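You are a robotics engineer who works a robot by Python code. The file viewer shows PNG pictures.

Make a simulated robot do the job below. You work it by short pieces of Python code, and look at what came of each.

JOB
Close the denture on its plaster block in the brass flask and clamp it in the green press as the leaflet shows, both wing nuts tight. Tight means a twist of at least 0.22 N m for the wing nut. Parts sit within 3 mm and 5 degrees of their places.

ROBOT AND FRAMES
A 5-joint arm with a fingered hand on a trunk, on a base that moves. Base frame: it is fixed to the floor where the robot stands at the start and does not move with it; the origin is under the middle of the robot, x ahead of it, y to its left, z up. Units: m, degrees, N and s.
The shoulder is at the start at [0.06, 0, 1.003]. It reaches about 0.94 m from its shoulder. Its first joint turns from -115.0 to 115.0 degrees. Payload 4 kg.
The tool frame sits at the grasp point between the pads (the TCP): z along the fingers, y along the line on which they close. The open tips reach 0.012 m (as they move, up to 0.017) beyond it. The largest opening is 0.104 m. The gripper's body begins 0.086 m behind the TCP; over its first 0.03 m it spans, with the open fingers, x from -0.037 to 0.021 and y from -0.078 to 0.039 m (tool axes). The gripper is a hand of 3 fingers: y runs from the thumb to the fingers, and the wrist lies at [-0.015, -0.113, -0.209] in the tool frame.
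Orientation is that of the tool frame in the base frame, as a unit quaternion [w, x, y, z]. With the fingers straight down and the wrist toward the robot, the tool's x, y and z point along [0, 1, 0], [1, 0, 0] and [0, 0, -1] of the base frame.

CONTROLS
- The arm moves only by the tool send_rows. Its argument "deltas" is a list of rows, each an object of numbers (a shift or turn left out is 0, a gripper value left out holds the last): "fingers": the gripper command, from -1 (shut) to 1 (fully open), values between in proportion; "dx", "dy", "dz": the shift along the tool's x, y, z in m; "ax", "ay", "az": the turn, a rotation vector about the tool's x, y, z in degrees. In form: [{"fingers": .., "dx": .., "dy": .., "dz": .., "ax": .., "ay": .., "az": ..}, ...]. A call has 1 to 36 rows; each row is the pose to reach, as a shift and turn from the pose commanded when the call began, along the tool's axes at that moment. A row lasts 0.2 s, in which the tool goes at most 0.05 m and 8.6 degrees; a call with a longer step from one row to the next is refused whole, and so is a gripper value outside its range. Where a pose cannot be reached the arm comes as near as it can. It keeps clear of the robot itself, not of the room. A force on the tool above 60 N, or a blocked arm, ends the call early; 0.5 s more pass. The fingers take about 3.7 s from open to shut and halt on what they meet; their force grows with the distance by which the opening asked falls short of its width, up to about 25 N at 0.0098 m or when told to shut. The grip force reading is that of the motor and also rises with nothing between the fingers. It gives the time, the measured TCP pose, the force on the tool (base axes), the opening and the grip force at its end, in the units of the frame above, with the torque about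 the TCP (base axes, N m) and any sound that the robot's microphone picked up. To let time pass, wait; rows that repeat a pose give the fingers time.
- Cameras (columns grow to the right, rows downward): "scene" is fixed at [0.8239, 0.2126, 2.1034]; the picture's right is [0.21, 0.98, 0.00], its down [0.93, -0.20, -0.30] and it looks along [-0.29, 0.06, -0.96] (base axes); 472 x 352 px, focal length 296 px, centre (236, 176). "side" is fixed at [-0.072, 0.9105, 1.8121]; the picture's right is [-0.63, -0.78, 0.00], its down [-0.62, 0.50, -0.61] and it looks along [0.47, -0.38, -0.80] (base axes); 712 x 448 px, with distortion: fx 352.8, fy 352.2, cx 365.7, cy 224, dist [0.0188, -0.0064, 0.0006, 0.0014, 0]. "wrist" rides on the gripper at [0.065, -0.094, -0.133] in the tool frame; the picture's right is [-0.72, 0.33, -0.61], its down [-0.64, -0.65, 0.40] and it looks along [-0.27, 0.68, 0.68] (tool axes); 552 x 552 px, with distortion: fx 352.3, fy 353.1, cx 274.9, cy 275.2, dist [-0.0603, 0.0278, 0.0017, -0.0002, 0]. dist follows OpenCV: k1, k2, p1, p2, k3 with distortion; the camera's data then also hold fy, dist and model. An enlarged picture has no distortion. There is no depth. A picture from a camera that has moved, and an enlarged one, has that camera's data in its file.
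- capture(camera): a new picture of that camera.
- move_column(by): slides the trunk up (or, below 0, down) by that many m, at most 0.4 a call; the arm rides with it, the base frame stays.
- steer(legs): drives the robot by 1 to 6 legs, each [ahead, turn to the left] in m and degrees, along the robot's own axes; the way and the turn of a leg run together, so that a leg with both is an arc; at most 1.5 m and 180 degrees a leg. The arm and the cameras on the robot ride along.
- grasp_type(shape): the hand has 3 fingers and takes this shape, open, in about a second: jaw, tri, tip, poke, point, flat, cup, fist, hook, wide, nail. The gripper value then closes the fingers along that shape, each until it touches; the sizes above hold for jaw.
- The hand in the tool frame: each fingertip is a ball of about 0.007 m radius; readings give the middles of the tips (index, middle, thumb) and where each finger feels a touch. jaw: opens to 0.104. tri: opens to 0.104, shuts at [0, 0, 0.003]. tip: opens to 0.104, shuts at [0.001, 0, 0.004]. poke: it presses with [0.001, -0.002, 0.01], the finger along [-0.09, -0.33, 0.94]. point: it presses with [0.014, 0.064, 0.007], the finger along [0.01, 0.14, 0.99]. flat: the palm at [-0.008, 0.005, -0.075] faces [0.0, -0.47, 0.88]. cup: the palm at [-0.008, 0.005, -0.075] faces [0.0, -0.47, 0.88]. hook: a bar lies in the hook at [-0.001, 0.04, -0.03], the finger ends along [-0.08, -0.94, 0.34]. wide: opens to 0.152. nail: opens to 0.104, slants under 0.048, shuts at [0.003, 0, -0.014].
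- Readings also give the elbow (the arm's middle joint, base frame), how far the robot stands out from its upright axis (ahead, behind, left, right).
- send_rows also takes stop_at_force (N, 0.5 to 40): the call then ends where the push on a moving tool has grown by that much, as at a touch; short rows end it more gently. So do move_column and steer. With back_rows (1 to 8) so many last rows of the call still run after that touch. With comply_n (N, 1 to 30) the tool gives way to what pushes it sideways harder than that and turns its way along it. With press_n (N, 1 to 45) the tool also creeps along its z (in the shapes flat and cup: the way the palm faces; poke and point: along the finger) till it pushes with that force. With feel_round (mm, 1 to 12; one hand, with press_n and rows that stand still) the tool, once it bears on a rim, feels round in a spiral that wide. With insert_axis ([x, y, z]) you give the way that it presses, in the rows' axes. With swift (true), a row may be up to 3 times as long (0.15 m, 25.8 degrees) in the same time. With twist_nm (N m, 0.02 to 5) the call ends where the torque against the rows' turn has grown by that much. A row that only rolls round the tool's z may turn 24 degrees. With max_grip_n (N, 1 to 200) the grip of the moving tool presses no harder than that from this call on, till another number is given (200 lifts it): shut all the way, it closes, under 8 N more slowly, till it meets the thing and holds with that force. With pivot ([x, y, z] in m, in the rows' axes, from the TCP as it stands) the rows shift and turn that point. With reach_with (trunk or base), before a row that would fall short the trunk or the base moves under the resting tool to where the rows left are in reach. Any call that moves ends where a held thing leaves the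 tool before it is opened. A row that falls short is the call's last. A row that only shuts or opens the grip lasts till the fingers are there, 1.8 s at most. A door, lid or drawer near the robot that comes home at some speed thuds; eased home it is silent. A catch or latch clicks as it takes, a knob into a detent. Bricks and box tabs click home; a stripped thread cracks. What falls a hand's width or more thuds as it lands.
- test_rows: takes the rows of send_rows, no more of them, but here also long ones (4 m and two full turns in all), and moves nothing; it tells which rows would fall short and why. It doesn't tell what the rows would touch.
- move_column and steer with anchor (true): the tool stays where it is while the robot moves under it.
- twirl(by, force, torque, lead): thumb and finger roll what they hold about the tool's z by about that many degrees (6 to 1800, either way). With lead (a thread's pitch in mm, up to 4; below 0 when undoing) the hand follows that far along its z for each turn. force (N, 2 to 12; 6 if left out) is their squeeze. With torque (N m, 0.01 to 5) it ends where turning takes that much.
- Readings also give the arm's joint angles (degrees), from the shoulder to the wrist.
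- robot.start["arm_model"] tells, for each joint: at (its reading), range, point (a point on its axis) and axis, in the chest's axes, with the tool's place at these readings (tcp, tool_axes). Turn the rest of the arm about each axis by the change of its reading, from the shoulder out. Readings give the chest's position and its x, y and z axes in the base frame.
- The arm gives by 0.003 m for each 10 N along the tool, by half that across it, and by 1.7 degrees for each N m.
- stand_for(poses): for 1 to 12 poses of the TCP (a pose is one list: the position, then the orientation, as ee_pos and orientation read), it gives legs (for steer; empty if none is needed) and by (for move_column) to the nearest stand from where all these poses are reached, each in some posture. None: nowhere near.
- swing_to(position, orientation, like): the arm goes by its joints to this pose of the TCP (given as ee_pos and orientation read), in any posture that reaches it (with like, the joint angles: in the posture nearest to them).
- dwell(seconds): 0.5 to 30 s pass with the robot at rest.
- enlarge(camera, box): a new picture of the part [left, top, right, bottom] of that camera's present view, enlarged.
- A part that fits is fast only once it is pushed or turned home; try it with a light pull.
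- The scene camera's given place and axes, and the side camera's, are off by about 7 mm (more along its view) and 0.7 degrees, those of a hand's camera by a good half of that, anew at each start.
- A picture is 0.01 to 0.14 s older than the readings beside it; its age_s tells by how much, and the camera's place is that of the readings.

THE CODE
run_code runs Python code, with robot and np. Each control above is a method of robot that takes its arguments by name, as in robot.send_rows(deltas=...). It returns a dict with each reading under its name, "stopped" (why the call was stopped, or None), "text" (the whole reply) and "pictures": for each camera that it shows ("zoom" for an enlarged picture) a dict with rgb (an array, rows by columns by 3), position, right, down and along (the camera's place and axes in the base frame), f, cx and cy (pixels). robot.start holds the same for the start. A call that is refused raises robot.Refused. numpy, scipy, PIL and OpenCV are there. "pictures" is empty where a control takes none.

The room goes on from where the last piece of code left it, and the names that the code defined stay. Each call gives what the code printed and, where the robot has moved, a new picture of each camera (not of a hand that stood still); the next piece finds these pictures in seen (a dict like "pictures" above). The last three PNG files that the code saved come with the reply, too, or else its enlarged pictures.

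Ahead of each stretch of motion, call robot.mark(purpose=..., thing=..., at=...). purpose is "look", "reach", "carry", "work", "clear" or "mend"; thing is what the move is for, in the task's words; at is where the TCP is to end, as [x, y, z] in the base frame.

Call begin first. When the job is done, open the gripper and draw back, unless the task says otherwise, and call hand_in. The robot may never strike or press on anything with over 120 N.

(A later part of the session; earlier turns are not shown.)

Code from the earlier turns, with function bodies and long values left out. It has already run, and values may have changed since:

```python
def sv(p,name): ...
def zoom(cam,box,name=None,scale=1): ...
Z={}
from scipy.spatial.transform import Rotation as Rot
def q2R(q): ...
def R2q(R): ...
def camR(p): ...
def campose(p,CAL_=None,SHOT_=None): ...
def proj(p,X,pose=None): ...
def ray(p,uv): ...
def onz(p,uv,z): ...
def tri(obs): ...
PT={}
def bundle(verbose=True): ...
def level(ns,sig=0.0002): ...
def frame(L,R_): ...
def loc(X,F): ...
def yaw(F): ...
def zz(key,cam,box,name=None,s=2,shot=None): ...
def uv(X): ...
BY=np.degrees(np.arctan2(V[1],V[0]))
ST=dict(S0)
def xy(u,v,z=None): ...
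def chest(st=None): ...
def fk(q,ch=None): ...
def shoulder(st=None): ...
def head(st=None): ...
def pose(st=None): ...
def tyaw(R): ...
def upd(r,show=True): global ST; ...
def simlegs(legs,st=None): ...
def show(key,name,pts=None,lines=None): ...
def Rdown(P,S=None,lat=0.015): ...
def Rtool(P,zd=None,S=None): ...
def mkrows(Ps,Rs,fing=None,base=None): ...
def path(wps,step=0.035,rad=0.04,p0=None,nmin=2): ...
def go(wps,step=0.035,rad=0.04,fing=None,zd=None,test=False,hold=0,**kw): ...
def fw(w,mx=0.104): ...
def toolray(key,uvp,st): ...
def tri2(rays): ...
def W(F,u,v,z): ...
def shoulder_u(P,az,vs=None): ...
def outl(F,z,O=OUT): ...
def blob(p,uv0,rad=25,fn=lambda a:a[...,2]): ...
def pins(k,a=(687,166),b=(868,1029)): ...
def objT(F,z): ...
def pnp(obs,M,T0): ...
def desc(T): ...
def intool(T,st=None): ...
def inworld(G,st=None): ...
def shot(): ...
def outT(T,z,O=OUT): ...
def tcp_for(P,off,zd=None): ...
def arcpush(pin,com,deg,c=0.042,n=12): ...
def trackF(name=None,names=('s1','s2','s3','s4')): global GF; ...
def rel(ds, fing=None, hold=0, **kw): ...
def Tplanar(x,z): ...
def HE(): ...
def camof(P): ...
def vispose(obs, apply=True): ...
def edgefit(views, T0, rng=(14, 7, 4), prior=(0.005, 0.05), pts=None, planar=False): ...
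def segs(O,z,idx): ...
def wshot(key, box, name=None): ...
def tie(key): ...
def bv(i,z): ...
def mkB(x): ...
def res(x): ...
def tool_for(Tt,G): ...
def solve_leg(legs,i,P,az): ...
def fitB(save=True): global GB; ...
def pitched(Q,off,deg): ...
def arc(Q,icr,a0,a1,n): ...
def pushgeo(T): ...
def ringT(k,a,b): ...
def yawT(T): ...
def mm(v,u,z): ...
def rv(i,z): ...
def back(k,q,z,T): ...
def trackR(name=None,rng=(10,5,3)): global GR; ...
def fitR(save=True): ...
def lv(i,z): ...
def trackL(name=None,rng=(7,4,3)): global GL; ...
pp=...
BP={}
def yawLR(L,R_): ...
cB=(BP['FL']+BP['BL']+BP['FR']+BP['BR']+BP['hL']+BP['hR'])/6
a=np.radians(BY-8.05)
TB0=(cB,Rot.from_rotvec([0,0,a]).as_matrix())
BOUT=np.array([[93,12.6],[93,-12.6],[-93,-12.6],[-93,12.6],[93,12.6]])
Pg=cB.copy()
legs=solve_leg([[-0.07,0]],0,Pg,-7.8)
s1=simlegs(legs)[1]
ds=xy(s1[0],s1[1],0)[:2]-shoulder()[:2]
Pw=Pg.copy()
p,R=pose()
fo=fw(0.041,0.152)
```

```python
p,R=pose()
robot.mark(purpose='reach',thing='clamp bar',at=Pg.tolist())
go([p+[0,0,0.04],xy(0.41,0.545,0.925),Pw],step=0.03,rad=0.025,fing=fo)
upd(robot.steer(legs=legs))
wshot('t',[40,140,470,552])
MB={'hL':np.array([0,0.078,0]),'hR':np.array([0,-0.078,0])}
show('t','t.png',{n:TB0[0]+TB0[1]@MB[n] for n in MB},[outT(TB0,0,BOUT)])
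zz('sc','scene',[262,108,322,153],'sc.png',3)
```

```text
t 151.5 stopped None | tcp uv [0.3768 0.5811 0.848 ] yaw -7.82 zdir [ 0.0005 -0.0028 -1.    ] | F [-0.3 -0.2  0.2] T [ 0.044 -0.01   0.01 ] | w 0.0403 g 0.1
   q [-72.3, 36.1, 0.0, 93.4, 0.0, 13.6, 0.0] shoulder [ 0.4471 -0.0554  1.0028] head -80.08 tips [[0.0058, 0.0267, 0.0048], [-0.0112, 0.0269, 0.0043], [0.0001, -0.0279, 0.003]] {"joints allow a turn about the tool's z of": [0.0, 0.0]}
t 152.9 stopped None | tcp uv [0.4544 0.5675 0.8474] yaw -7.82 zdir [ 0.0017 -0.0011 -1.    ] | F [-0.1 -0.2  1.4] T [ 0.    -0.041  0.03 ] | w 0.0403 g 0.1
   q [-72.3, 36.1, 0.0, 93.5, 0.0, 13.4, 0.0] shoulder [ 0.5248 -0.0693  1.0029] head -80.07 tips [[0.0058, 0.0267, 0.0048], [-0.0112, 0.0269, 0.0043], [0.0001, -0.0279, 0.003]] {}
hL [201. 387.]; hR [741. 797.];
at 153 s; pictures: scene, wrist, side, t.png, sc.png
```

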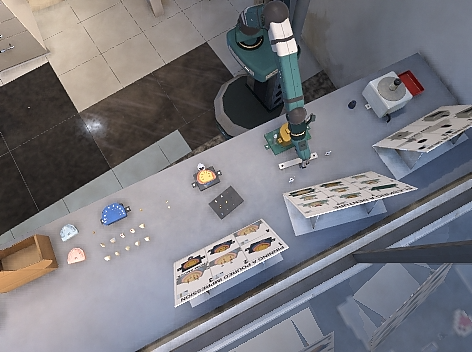

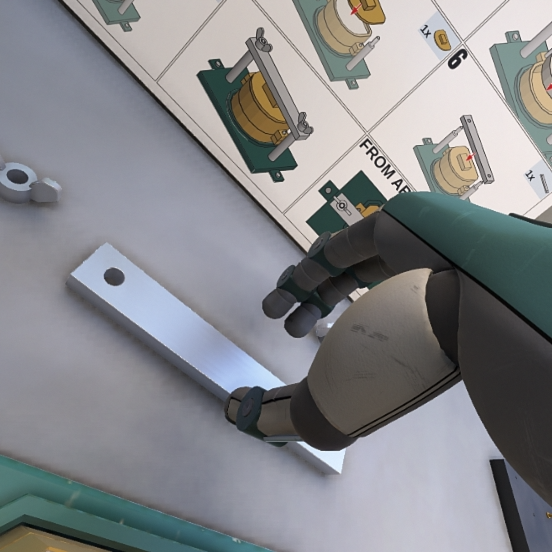

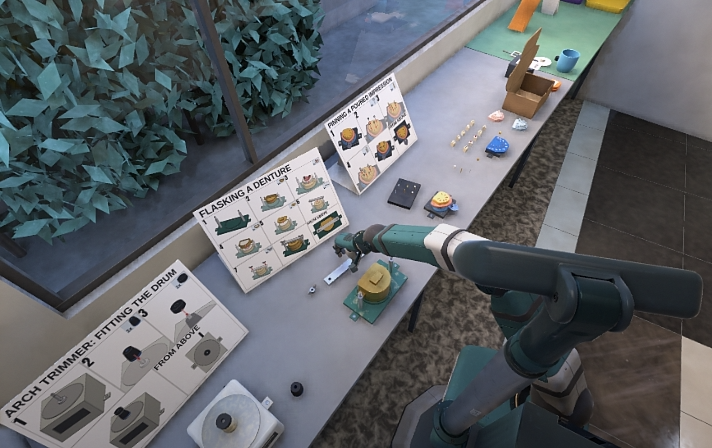

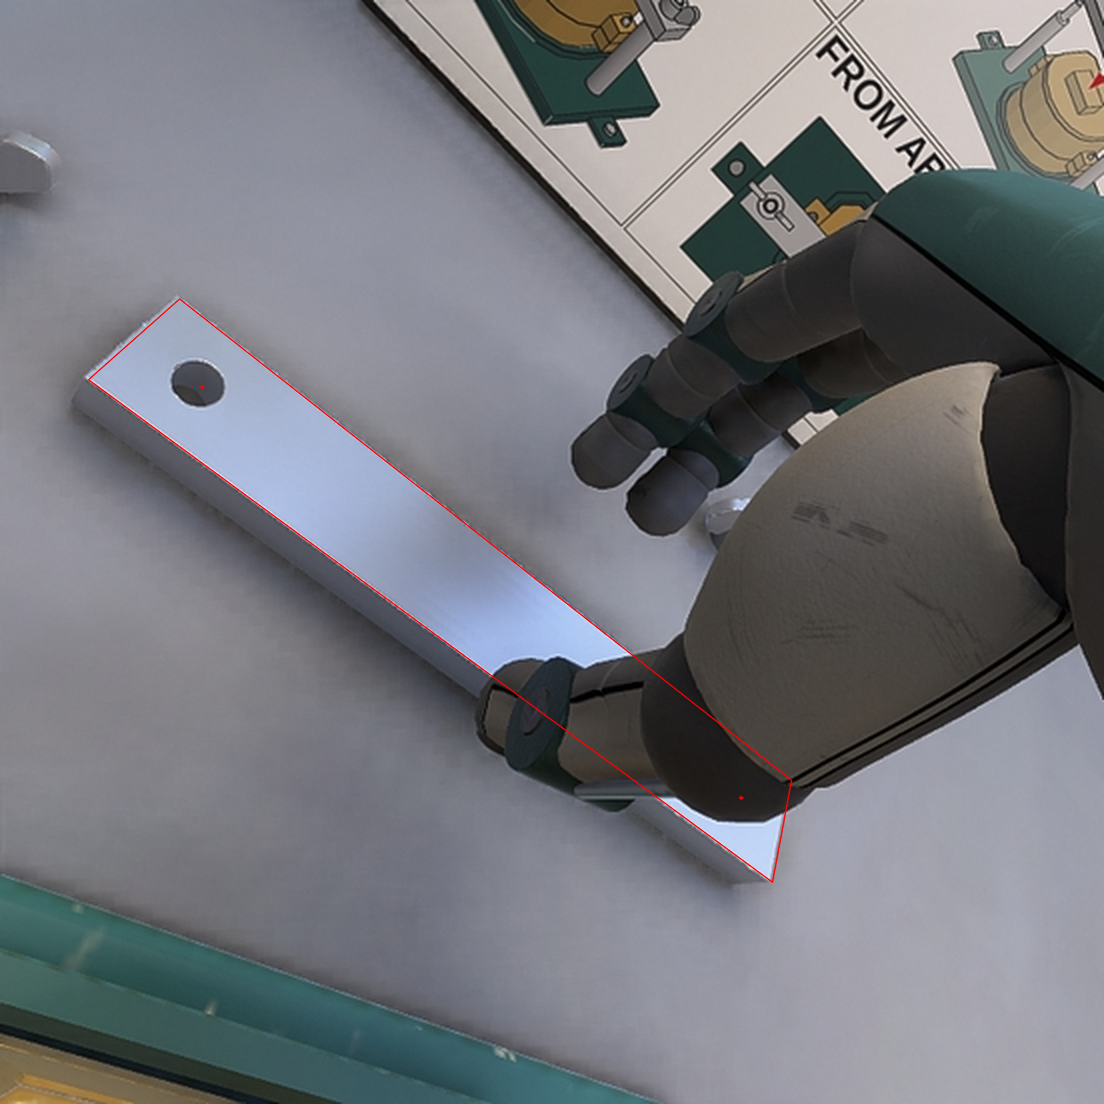

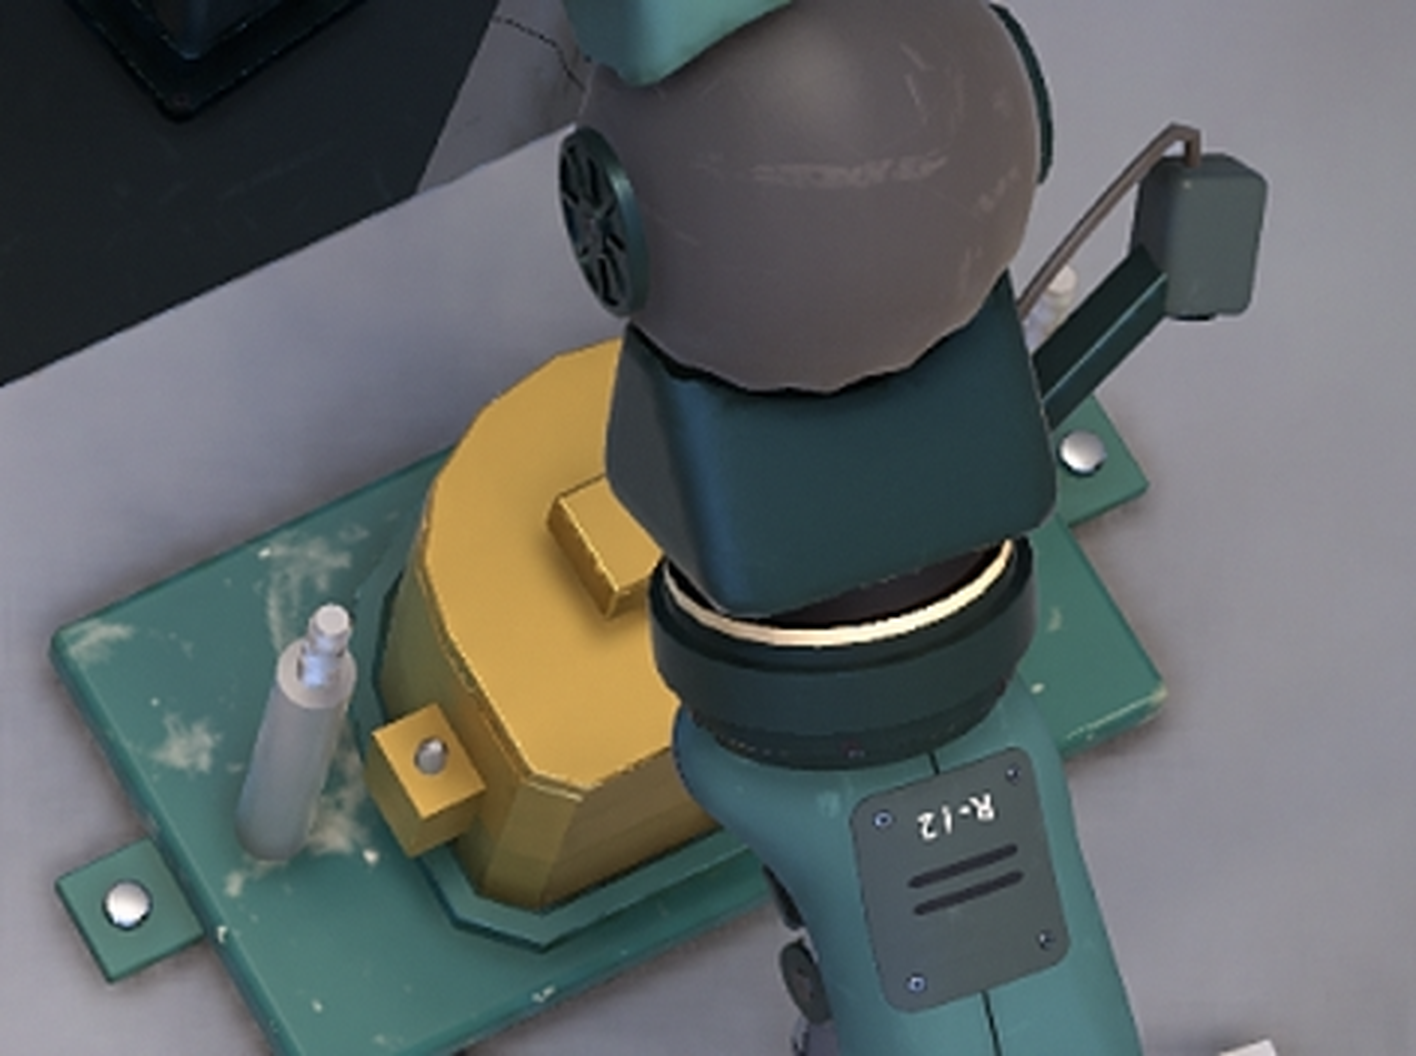

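```python
Pg=cB+xy(0.0005,0.0003,0); Pg[2]=0.8125
go([Pg+[0,0,0.012],Pg],step=0.008,rad=0.01,fing=fw(0.036,0.152),stop_at_force=5)
wshot('t',[100,140,512,552]); SB=segs(BOUT,0,[0])+[(np.array([0.0126,0.093,0]),np.array([0.0126,0.02,0])),(np.array([-0.0126,0.093,0]),np.array([-0.0126,0.02,0]))]
show('t','t.png',{n:TB0[0]+TB0[1]@MB[n] for n in MB},[outT(TB0,0,BOUT)])
```

```text
t 154.8 stopped None | tcp uv [0.452  0.5684 0.813 ] yaw -7.82 zdir [-0.0011 -0.0017 -1.    ] | F [1.3 0.7 0.1] T [-0.002  0.01  -0.03 ] | w 0.0376 g 0.1
   q [-72.2, 39.7, 0.0, 93.9, 0.0, 9.5, -0.1] shoulder [ 0.5249 -0.0693  1.0029] head -80.07 tips [[0.006, 0.0244, 0.0042], [-0.0111, 0.0249, 0.0042], [-0.0001, -0.0252, 0.0027]] {"joints allow a turn about the tool's z of": [0.0, 0.0]}
hL [ 97. 279.]; hR [722. 784.];
at 155 s; pictures: scene, wrist, side, t.png
```

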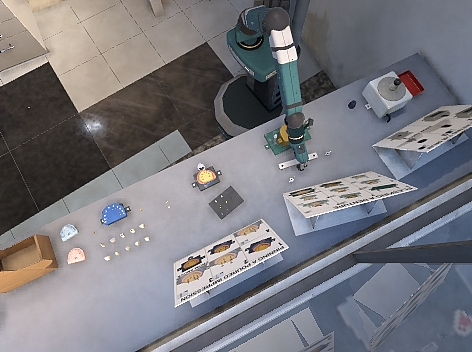

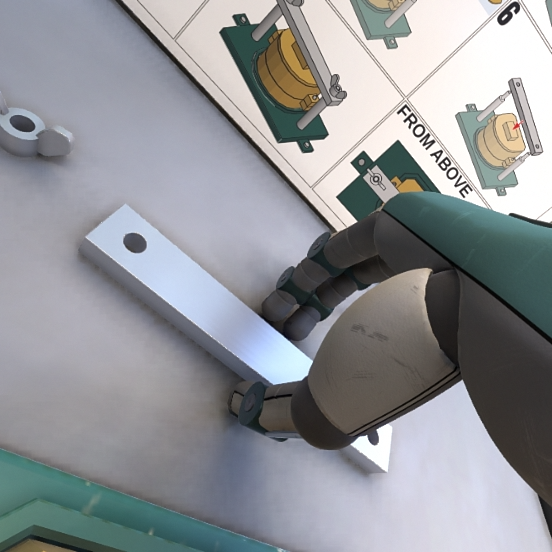

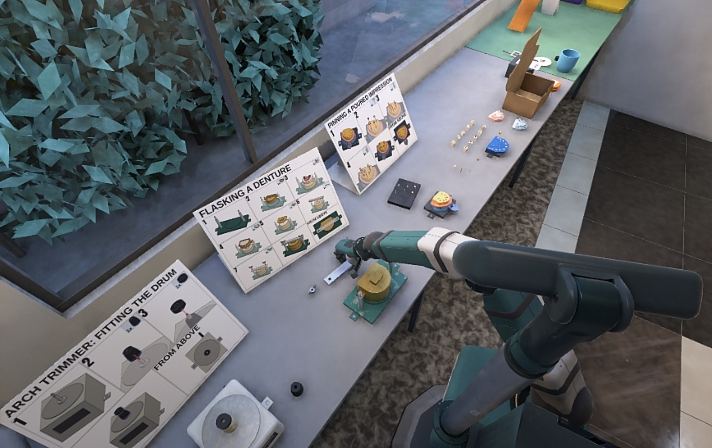

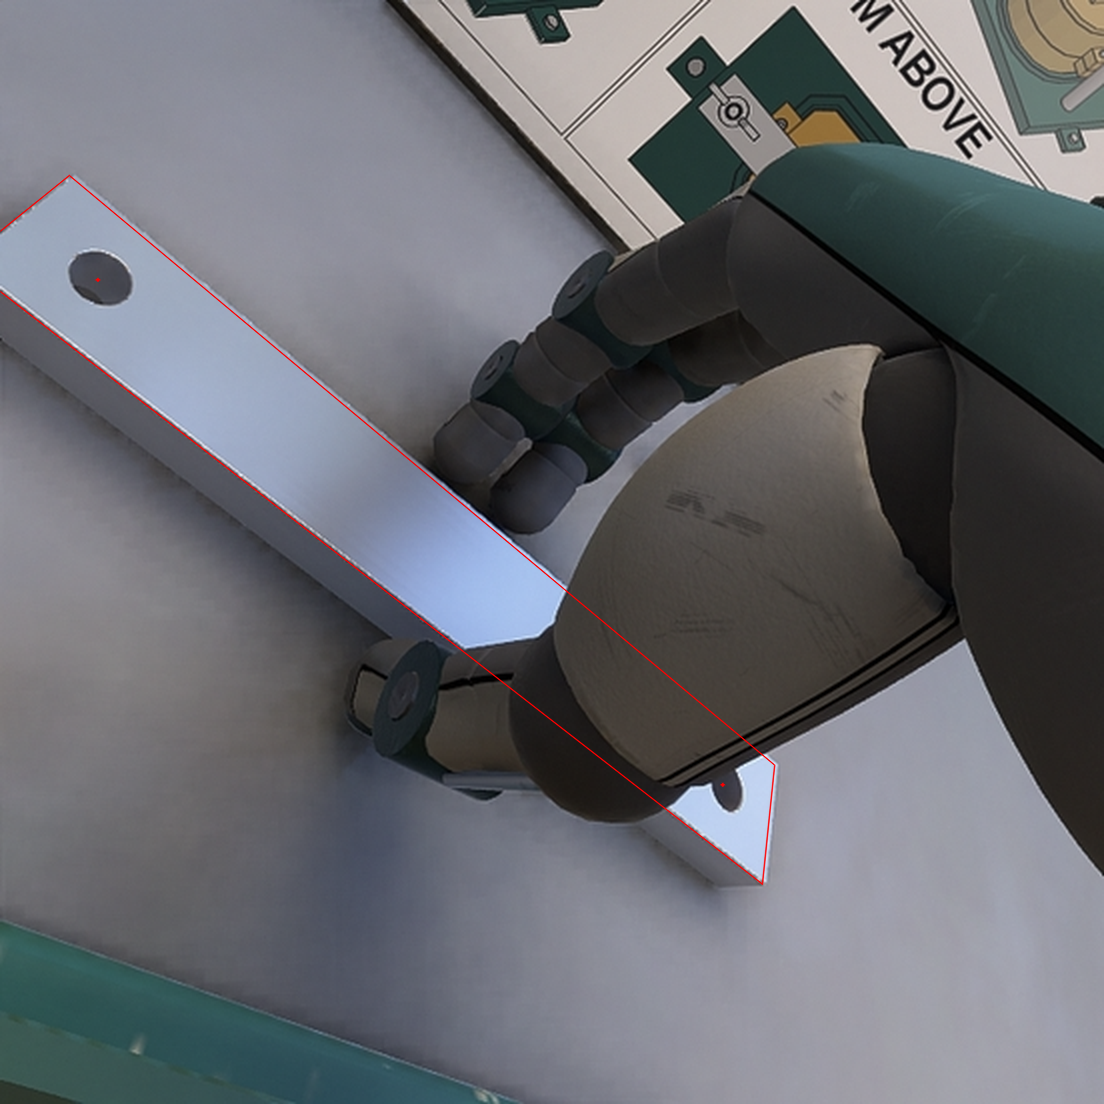

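```python
def bs(v0,u0,v1,u1): return (np.array([v0,u0,0])/1000,np.array([v1,u1,0])/1000)
SB=[bs(12.6,93,-12.6,93),bs(12.6,93,12.6,20),bs(-12.6,93,-12.6,15),bs(-12.6,-62,-12.6,-93),bs(-12.6,-93,12.6,-93)]
GB=intool(TB0)
def trackB(name=None,rng=(9,5,3)):
    global GB
    wshot('t',[60,150,410,500]); T=edgefit({'t':SB},inworld(GB),rng,prior=(0.001,0.02)); GB=intool(T); print('in tool',GB[0]*1000,'theta %.2f'%(tyaw(pose()[1])-yawT(T)))
    if name: show('t',name,{n:T[0]+T[1]@MB[n] for n in MB},[outT(T,0,BOUT)])
    return T
trackB()
upd(robot.send_rows(deltas=[{'fingers':-1}],max_grip_n=18))
trackB()
if all(t is not None for t in ST['touch']):
    robot.mark(purpose='carry',thing='clamp bar',at=xy(0.4692,0.4409,0.900).tolist())
    rel([[0,0,z] for z in [0.002,0.005,0.009,0.014,0.02]])
T=trackB('t.png')
```

```text
edgefit n 108 med 0.28 uv [0.4517 0.5684 0.8135] yaw -7.87 tilt(u,v) [-0.11 -0.98]
in tool [-0.3109  0.0657 -0.4721] theta 0.05
t 156.4 stopped None | tcp uv [0.4524 0.5687 0.8126] yaw -7.82 zdir [-0.0011 -0.0017 -1.    ] | F [0.4 0.6 0.7] T [-0.034  0.012  0.06 ] | w 0.0228 g 18.3
   q [-72.2, 39.7, 0.0, 93.9, 0.0, 9.4, -0.1] shoulder [ 0.5249 -0.0693  1.0029] head -80.07 tips [[0.0053, 0.0173, 0.0023], [-0.0111, 0.0177, 0.0047], [0.0003, -0.0179, 0.0029]] {'mean force': [0.6, 0.01, 0.16], 'touch': [[0.0051, 0.0129, 0.0029], [-0.0109, 0.0133, 0.0041], [0.0004, -0.0132, 0.0029]], "joints allow a turn about the tool's z of": [0.0, 0.0]}
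edgefit n 108 med 0.26 uv [0.4518 0.5685 0.8135] yaw -7.84 tilt(u,v) [-0.16 -0.96]
in tool [-0.6751 -0.1473 -0.8674] theta 0.02
t 157.9 stopped None | tcp uv [0.4517 0.5688 0.8341] yaw -7.82 zdir [-0.0011 -0.0017 -1.    ] | F [-0.4 -0.  -5.2] T [0.01  0.044 0.01 ] | w 0.0222 g 18.5
   q [-72.2, 37.8, 0.0, 93.5, 0.0, 11.8, -0.2] shoulder [ 0.5248 -0.069   1.0029] head -80.07 tips [[0.0053, 0.0173, 0.0023], [-0.0129, 0.0169, 0.0036], [0.0003, -0.0179, 0.0029]] {'touch': [[0.005, 0.0121, 0.0024], [-0.0116, 0.0119, 0.0039], [-0.0001, -0.0125, 0.0033]], "joints allow a turn about the tool's z of": [0.0, 0.0]}
edgefit n 108 med 0.27 uv [0.4509 0.5683 0.8347] yaw -8.66 tilt(u,v) [-0.19 -1.15]
in tool [-0.8726 -0.3856 -0.5624] theta 0.84
hL [253. 295.]; hR [984. 902.];
at 158 s; pictures: scene, wrist, side, t.png
```

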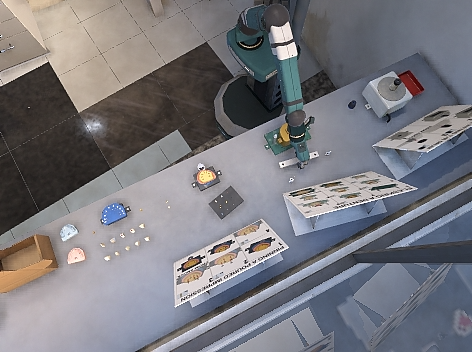

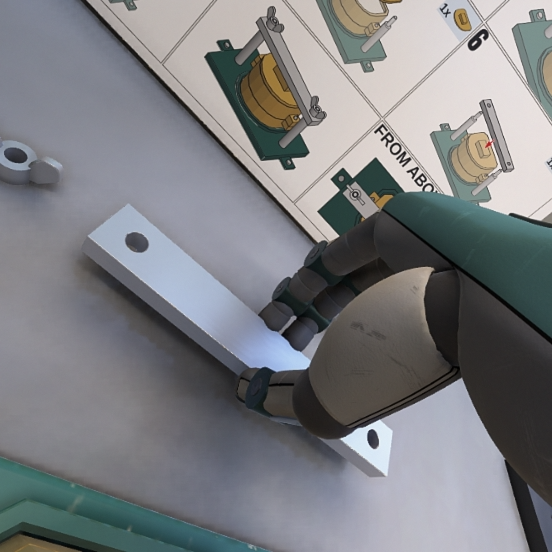

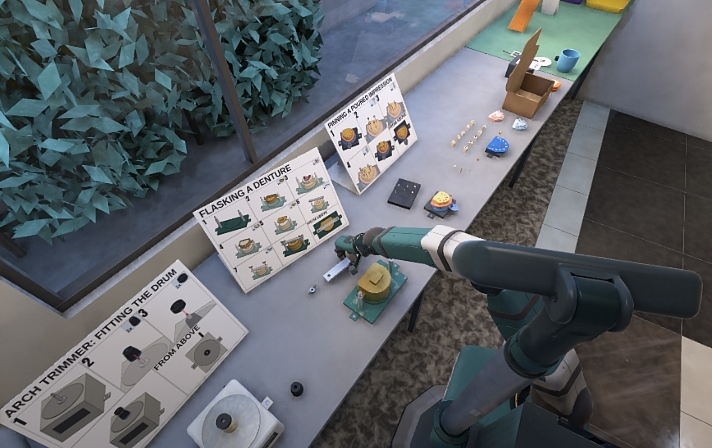

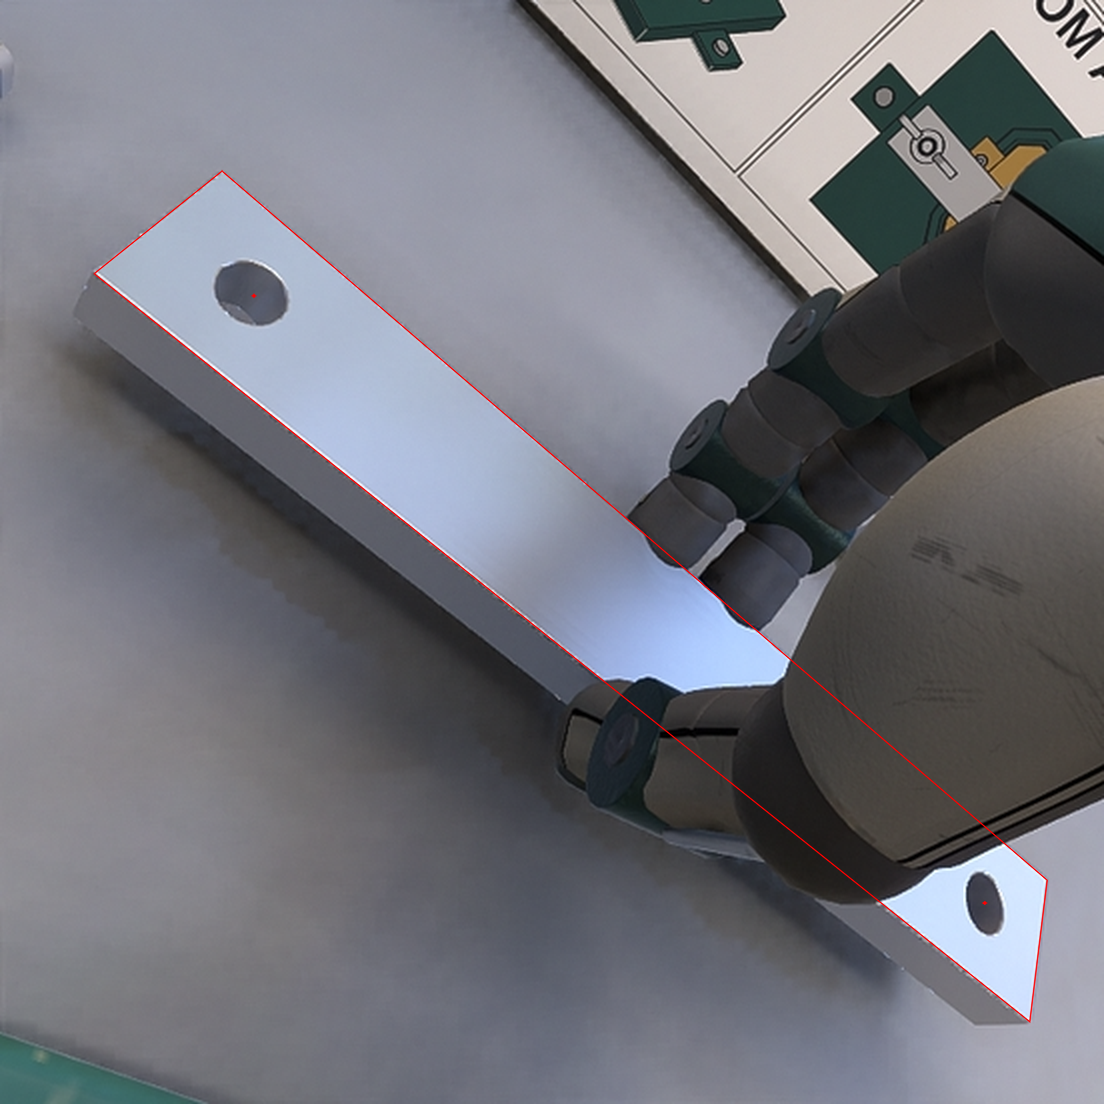

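```python
cS=(PT['studL']+PT['studR'])/2; yS=yawLR(PT['studL'],PT['studR']); print(uv(cS),yS)
Pt=cS+xy(0.0007,0.0003,0)
legs=solve_leg([[0.07,0]],0,Pt,0.75); print(legs)
s1=simlegs(legs)[1]; ds=xy(s1[0],s1[1],0)[:2]-shoulder()[:2]
Pw=Pt.copy(); Pw[:2]-=ds; Pw[2]=0.942
p,R=pose()
go([xy(0.475,0.54,0.942),Pw],step=0.022,rad=0.05)
T=trackB(); th=tyaw(pose()[1])-yawT(T)
legs=solve_leg([[0.07,0]],0,Pt,th+yS); print(legs)
if T[0][2]>0.936: upd(robot.steer(legs=legs))
T=trackB()
show('t','t.png',{n:PT[n] for n in ['studL','studR','scrR']},[outT(T,0,BOUT)])
```

```text
[0.4692 0.4409 0.9116] -0.07580729178912886
[[0.07755221933963287, 0]]
t 160.9 stopped None | tcp uv [0.546  0.4278 0.9412] yaw 0.72 zdir [-0.0016  0.0012 -1.    ] | F [-0.5 -0.8 -4.8] T [ 0.    0.   -0.02] | w 0.0214 g 17.4
   q [-80.7, 7.0, 0.0, 120.3, 0.0, 15.7, -0.1] shoulder [ 0.5248 -0.0692  1.0029] head -80.07 tips [[0.0061, 0.0171, 0.0033], [-0.0108, 0.0172, 0.0031], [0.0003, -0.0179, 0.0029]] {'touch': [[0.0065, 0.0134, 0.0041], [-0.0117, 0.0133, 0.004], [-0.0002, -0.0127, 0.0028]], "joints allow a turn about the tool's z of": [0.0, 0.0]}
edgefit n 107 med 0.24 uv [0.5453 0.4275 0.9416] yaw 0.94 tilt(u,v) [-0.65 -1.04]
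in tool [-0.6707 -0.2812 -0.4489] theta -0.22
[[0.06835191289818182, 0]]
t 162.1 stopped None | tcp uv [0.4779 0.4388 0.9409] yaw 0.72 zdir [-0.0016  0.0012 -1.    ] | F [ 0.2  0.  -4.7] T [-0.044 -0.032  0.02 ] | w 0.0214 g 17.4
   q [-80.7, 7.0, 0.0, 120.3, 0.0, 15.8, -0.1] shoulder [ 0.4581 -0.0573  1.004 ] head -80.08 tips [[0.0061, 0.0171, 0.0033], [-0.0108, 0.0172, 0.0031], [0.0003, -0.0179, 0.0029]] {'touch': [[0.0061, 0.0124, 0.0039], [-0.0116, 0.013, 0.0043], [0.0003, -0.0132, 0.0035]]}
edgefit n 108 med 0.30 uv [0.4772 0.4385 0.9414] yaw 1.03 tilt(u,v) [-0.62 -1.11]
in tool [-0.7035 -0.3071 -0.4787] theta -0.31
studL [236. 409.]; studR [891. 925.]; scrR [ 683. 1018.];
at 162 s; pictures: scene, wrist, side, t.png
```

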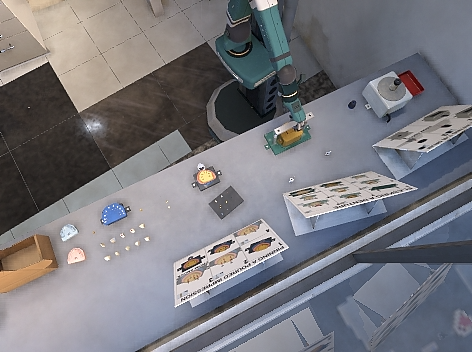

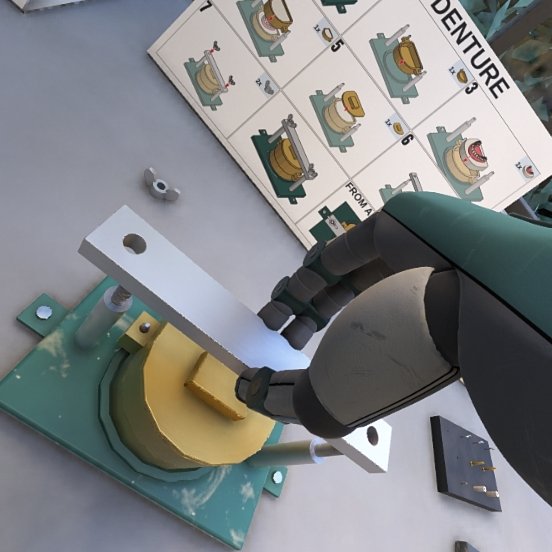

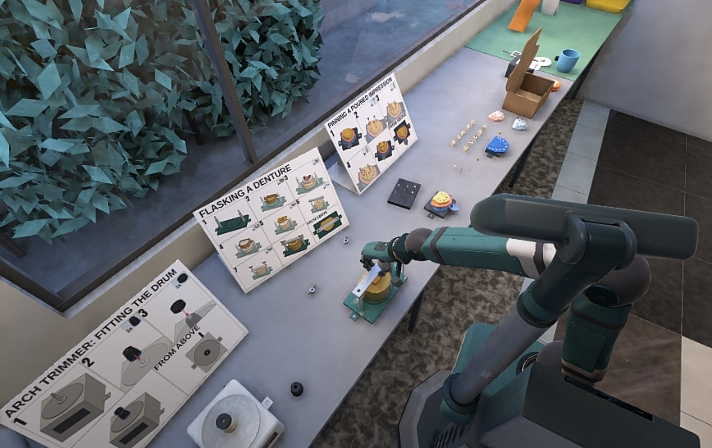

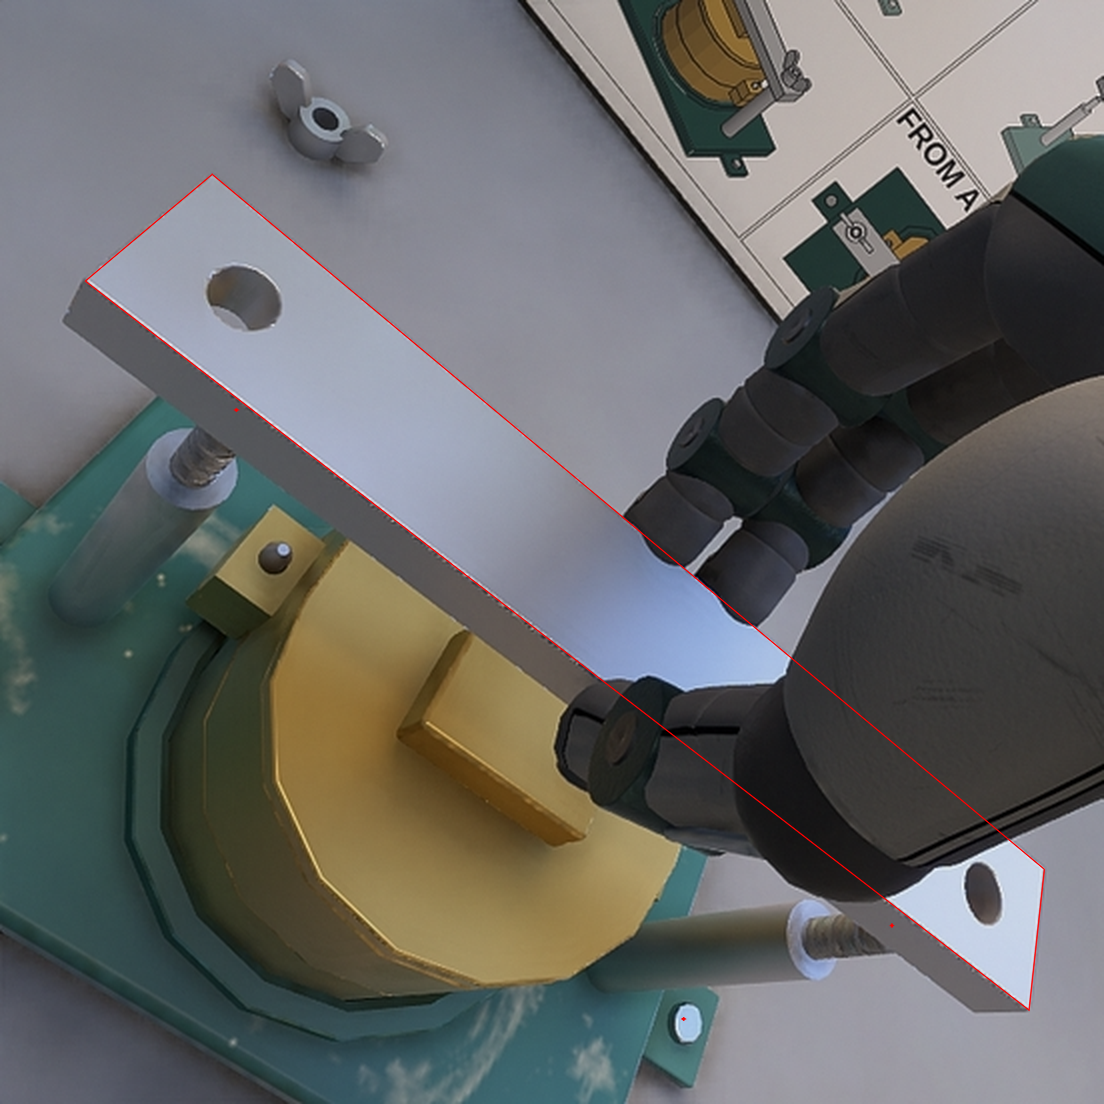

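```python
PT['nutL']=BP['nL']
vispose([('t',PT['scrR'],(687,1023)),('t',BP['nL'],(326,120))])
p,R=pose(); T=inworld(GB); d=cS+[0,0,0.016]-T[0]; print(uv(d))
rel([d*[0.35,0.35,0.2],d*[0.75,0.75,0.5],d*[1,1,0.8],d],hold=1)
T=trackB()
zz('sc','scene',[262,104,322,149],None,3); zz('si','side',[330,245,425,305],None,2)
for k in ['t','sc','si']: show(k,k+'.png',{**{n:PT[n] for n in ['studL','studR','scrR']},**{n:T[0]+T[1]@MB[n] for n in MB}},[outT(T,0,BOUT)])
```

```text
vis tcp [0.4789 0.4391 0.9412] yaw 0.76 zdir [ 0.0004  0.0006 -1.    ] rms 0.41
[-0.009   0.0021 -0.0141]
t 163.5 stopped None | tcp uv [0.4704 0.4399 0.9263] yaw -0.25 zdir [-0.0012 -0.0016 -1.    ] | F [ 0.3 -0.5 -4.2] T [-0.015 -0.024  0.   ] | w 0.0214 g 18.4
   q [-79.8, 8.6, 0.0, 120.9, 0.0, 13.6, -0.2] shoulder [ 0.4585 -0.0573  1.004 ] head -80.08 tips [[0.0061, 0.0171, 0.0033], [-0.0108, 0.0172, 0.0031], [0.0003, -0.0179, 0.0029]] {'touch': [[0.0056, 0.0134, 0.0041], [-0.0111, 0.0134, 0.0042], [0.0005, -0.013, 0.0028]], "joints allow a turn about the tool's z of": [0.0, 0.0]}
edgefit n 108 med 0.29 uv [0.4696 0.4395 0.9269] yaw 0.13 tilt(u,v) [-0.75 -0.82]
in tool [-0.7412 -0.3733 -0.5488] theta -0.37
studL [218. 347.]; studR [924. 896.]; scrR [699. 998.]; hL [247. 300.]; hR [983. 893.]; 
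studL [1057.  375.]; studR [331. 715.]; scrR [128. 997.]; hL [1074.  326.]; hR [340. 676.]; 
studL [452. 709.]; studR [922. 151.]; scrR [978. 306.]; hL [457. 675.]; hR [929. 117.];
at 164 s; pictures: scene, wrist, side, t.png, sc.png, si.png
```

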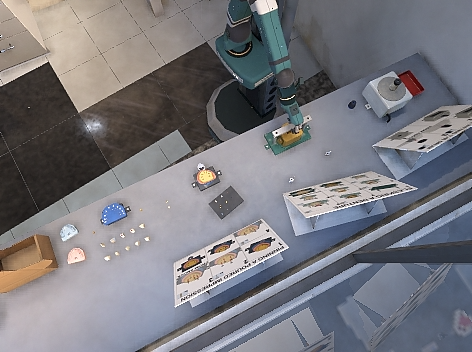

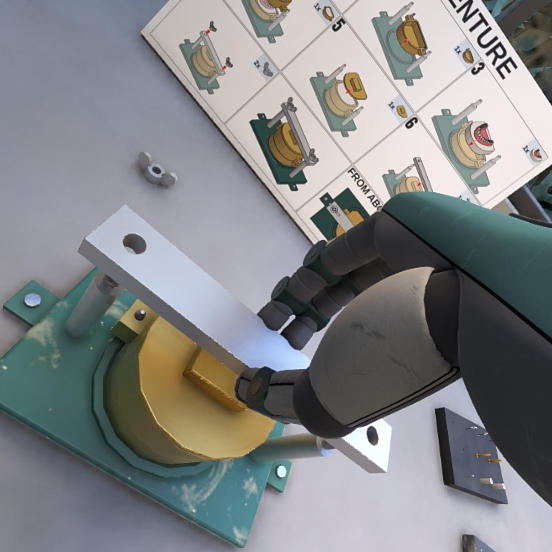

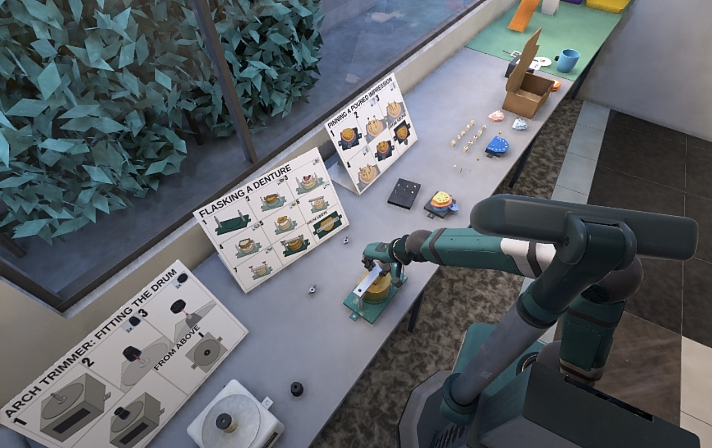

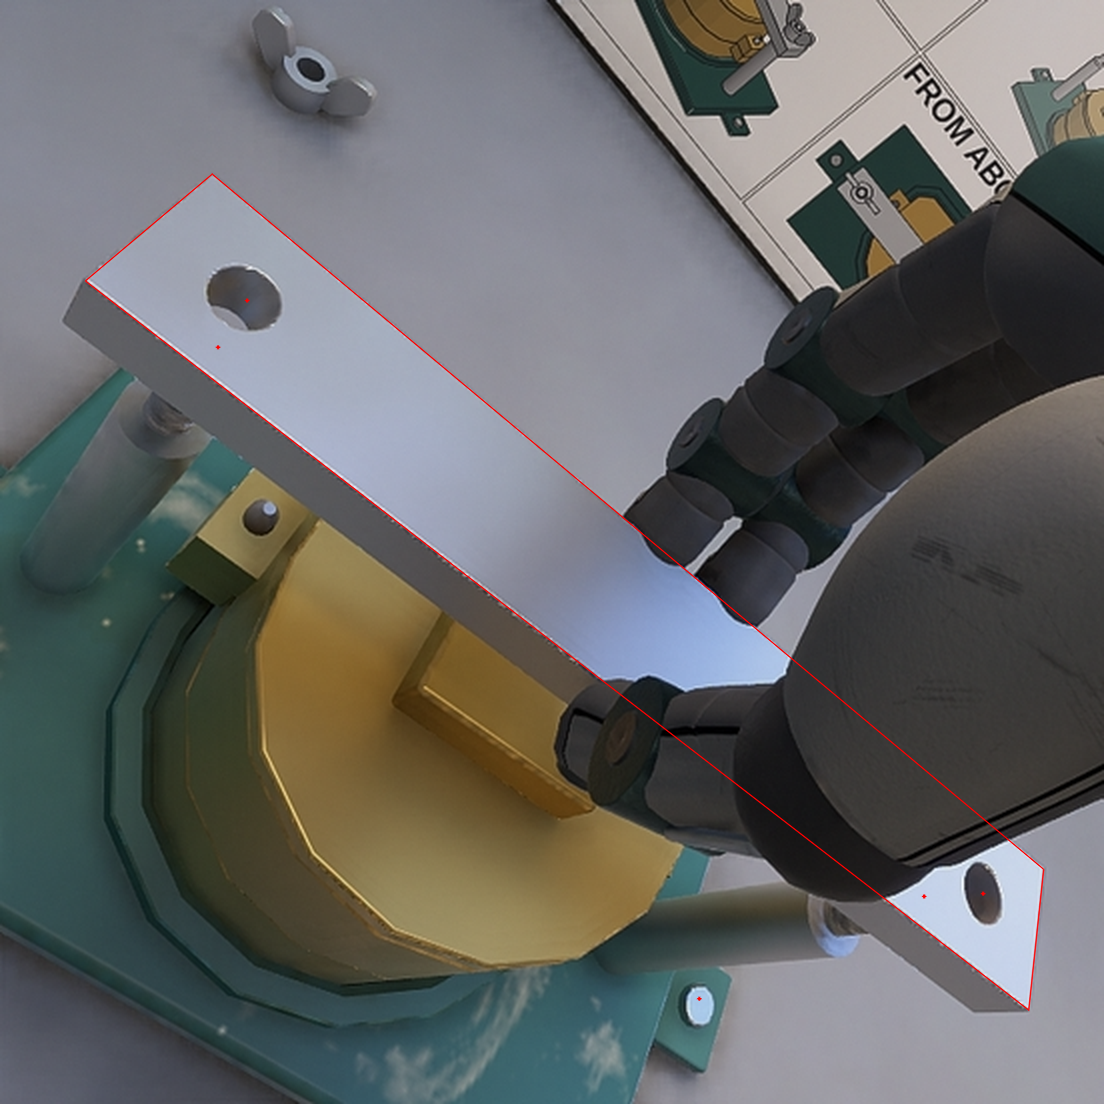

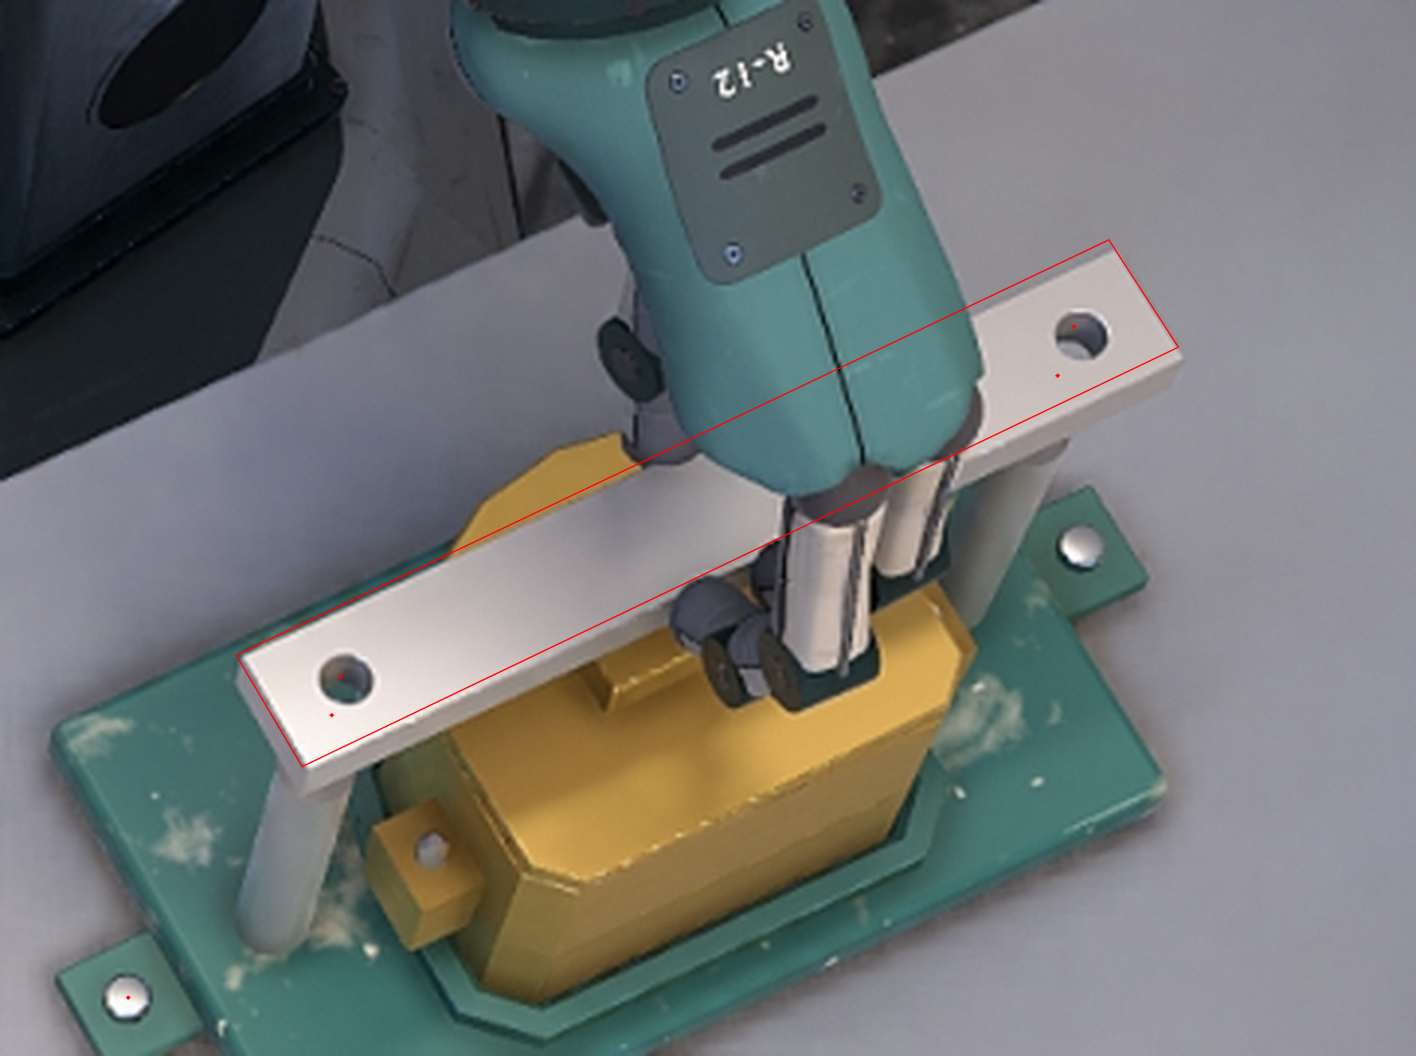

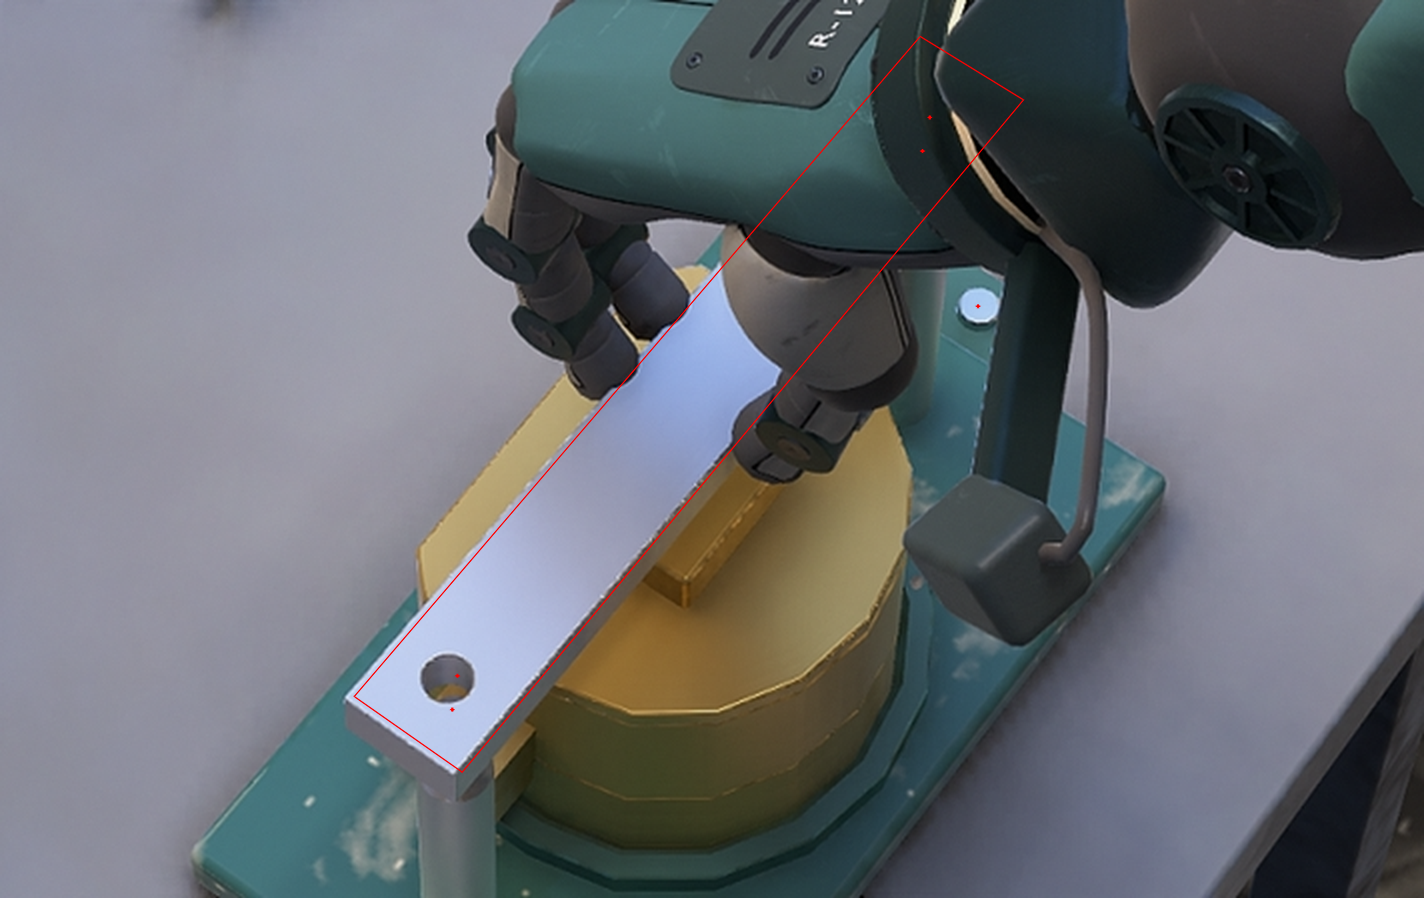

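```python
vispose([('t',PT['scrR'],(699,1005)),('t',BP['nL'],(310,69))])
print(desc(inworld(GB)))
hl=tri([(Z['sc'],(1082,336)),(Z['si'],(447,678))]); print('hL',uv(hl),uv(hl-PT['studL']))
for z in (0.925,0.926,0.927): print('hR',uv(onz(Z['sc'],(346,679),z)-PT['studR']))
VB={'t':SB,'sc':[bs(12.6,93,-12.6,93),bs(-12.6,93,-12.6,62),bs(-12.6,-45,-12.6,-93),bs(12.6,-93,12.6,-20)],'si':[bs(12.6,93,-12.6,93),bs(12.6,93,12.6,20),bs(-12.6,93,-12.6,15)]}
Tb=edgefit(VB,inworld(GB),(9,5,3),pts=[('sc',MB['hL'],(1082,336)),('sc',MB['hR'],(346,679)),('si',MB['hL'],(447,678))])
print(uv(Tb[0]+Tb[1]@MB['hL']-PT['studL']),uv(Tb[0]+Tb[1]@MB['hR']-PT['studR']))
```

```text
vis tcp [0.4708 0.4408 0.9265] yaw -0.16 zdir [-0.0015 -0.0009 -1.    ] rms 0.49
uv [0.4701 0.4404 0.927 ] yaw 0.21 tilt(u,v) [-0.73 -0.86]
hL [0.5486 0.4411 0.9264] [0.0013 0.0001 0.0149]
hR [ 0.0014 -0.0006  0.0134]
hR [ 0.0011 -0.0002  0.0144]
hR [0.0008 0.0001 0.0154]
edgefit n 232 med 0.72 uv [0.4704 0.4409 0.9263] yaw -0.09 tilt(u,v) [-0.16 -1.44]
[ 0.0011 -0.      0.015 ] [ 0.0013 -0.0001  0.0144]
at 164 s; pictures: none, as the robot has not moved
```

```python
d=xy(-0.001,0,0)
rel([d+[0,0,-z] for z in [0.001,0.003,0.005,0.008,0.012,0.016,0.020,0.023,0.0255,0.0275,0.029]],stop_at_force=6)
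T=trackB()
zz('sc','scene',[262,104,322,149],None,3); zz('si','side',[330,245,425,305],None,2)
for k in ['t','sc','si']: show(k,k+'.png')
```

```text
t 165.9 stopped None | tcp uv [0.4685 0.4413 0.9006] yaw -0.34 zdir [-0.0028 -0.0004 -1.    ] | F [1.7 0.1 1.1] T [0.017 0.015 0.   ] | w 0.0214 g 17.6
   q [-79.6, 11.4, 0.0, 122.5, 0.0, 9.1, -0.4] shoulder [ 0.4586 -0.0576  1.0041] head -80.08 tips [[0.0061, 0.0171, 0.0033], [-0.0108, 0.0172, 0.0031], [0.0003, -0.0179, 0.0029]] {'touch': [[0.0063, 0.0133, 0.003], [-0.0115, 0.0131, 0.0044], [-0.0006, -0.0129, 0.0028]], "joints allow a turn about the tool's z of": [0.0, 0.0]}
edgefit n 106 med 0.28 uv [0.4679 0.4412 0.9013] yaw -0.12 tilt(u,v) [-0.34 -1.02]
in tool [-0.5142 -0.1224 -0.7049] theta -0.22
at 166 s; pictures: scene, wrist, side, t.png, sc.png, si.png
```

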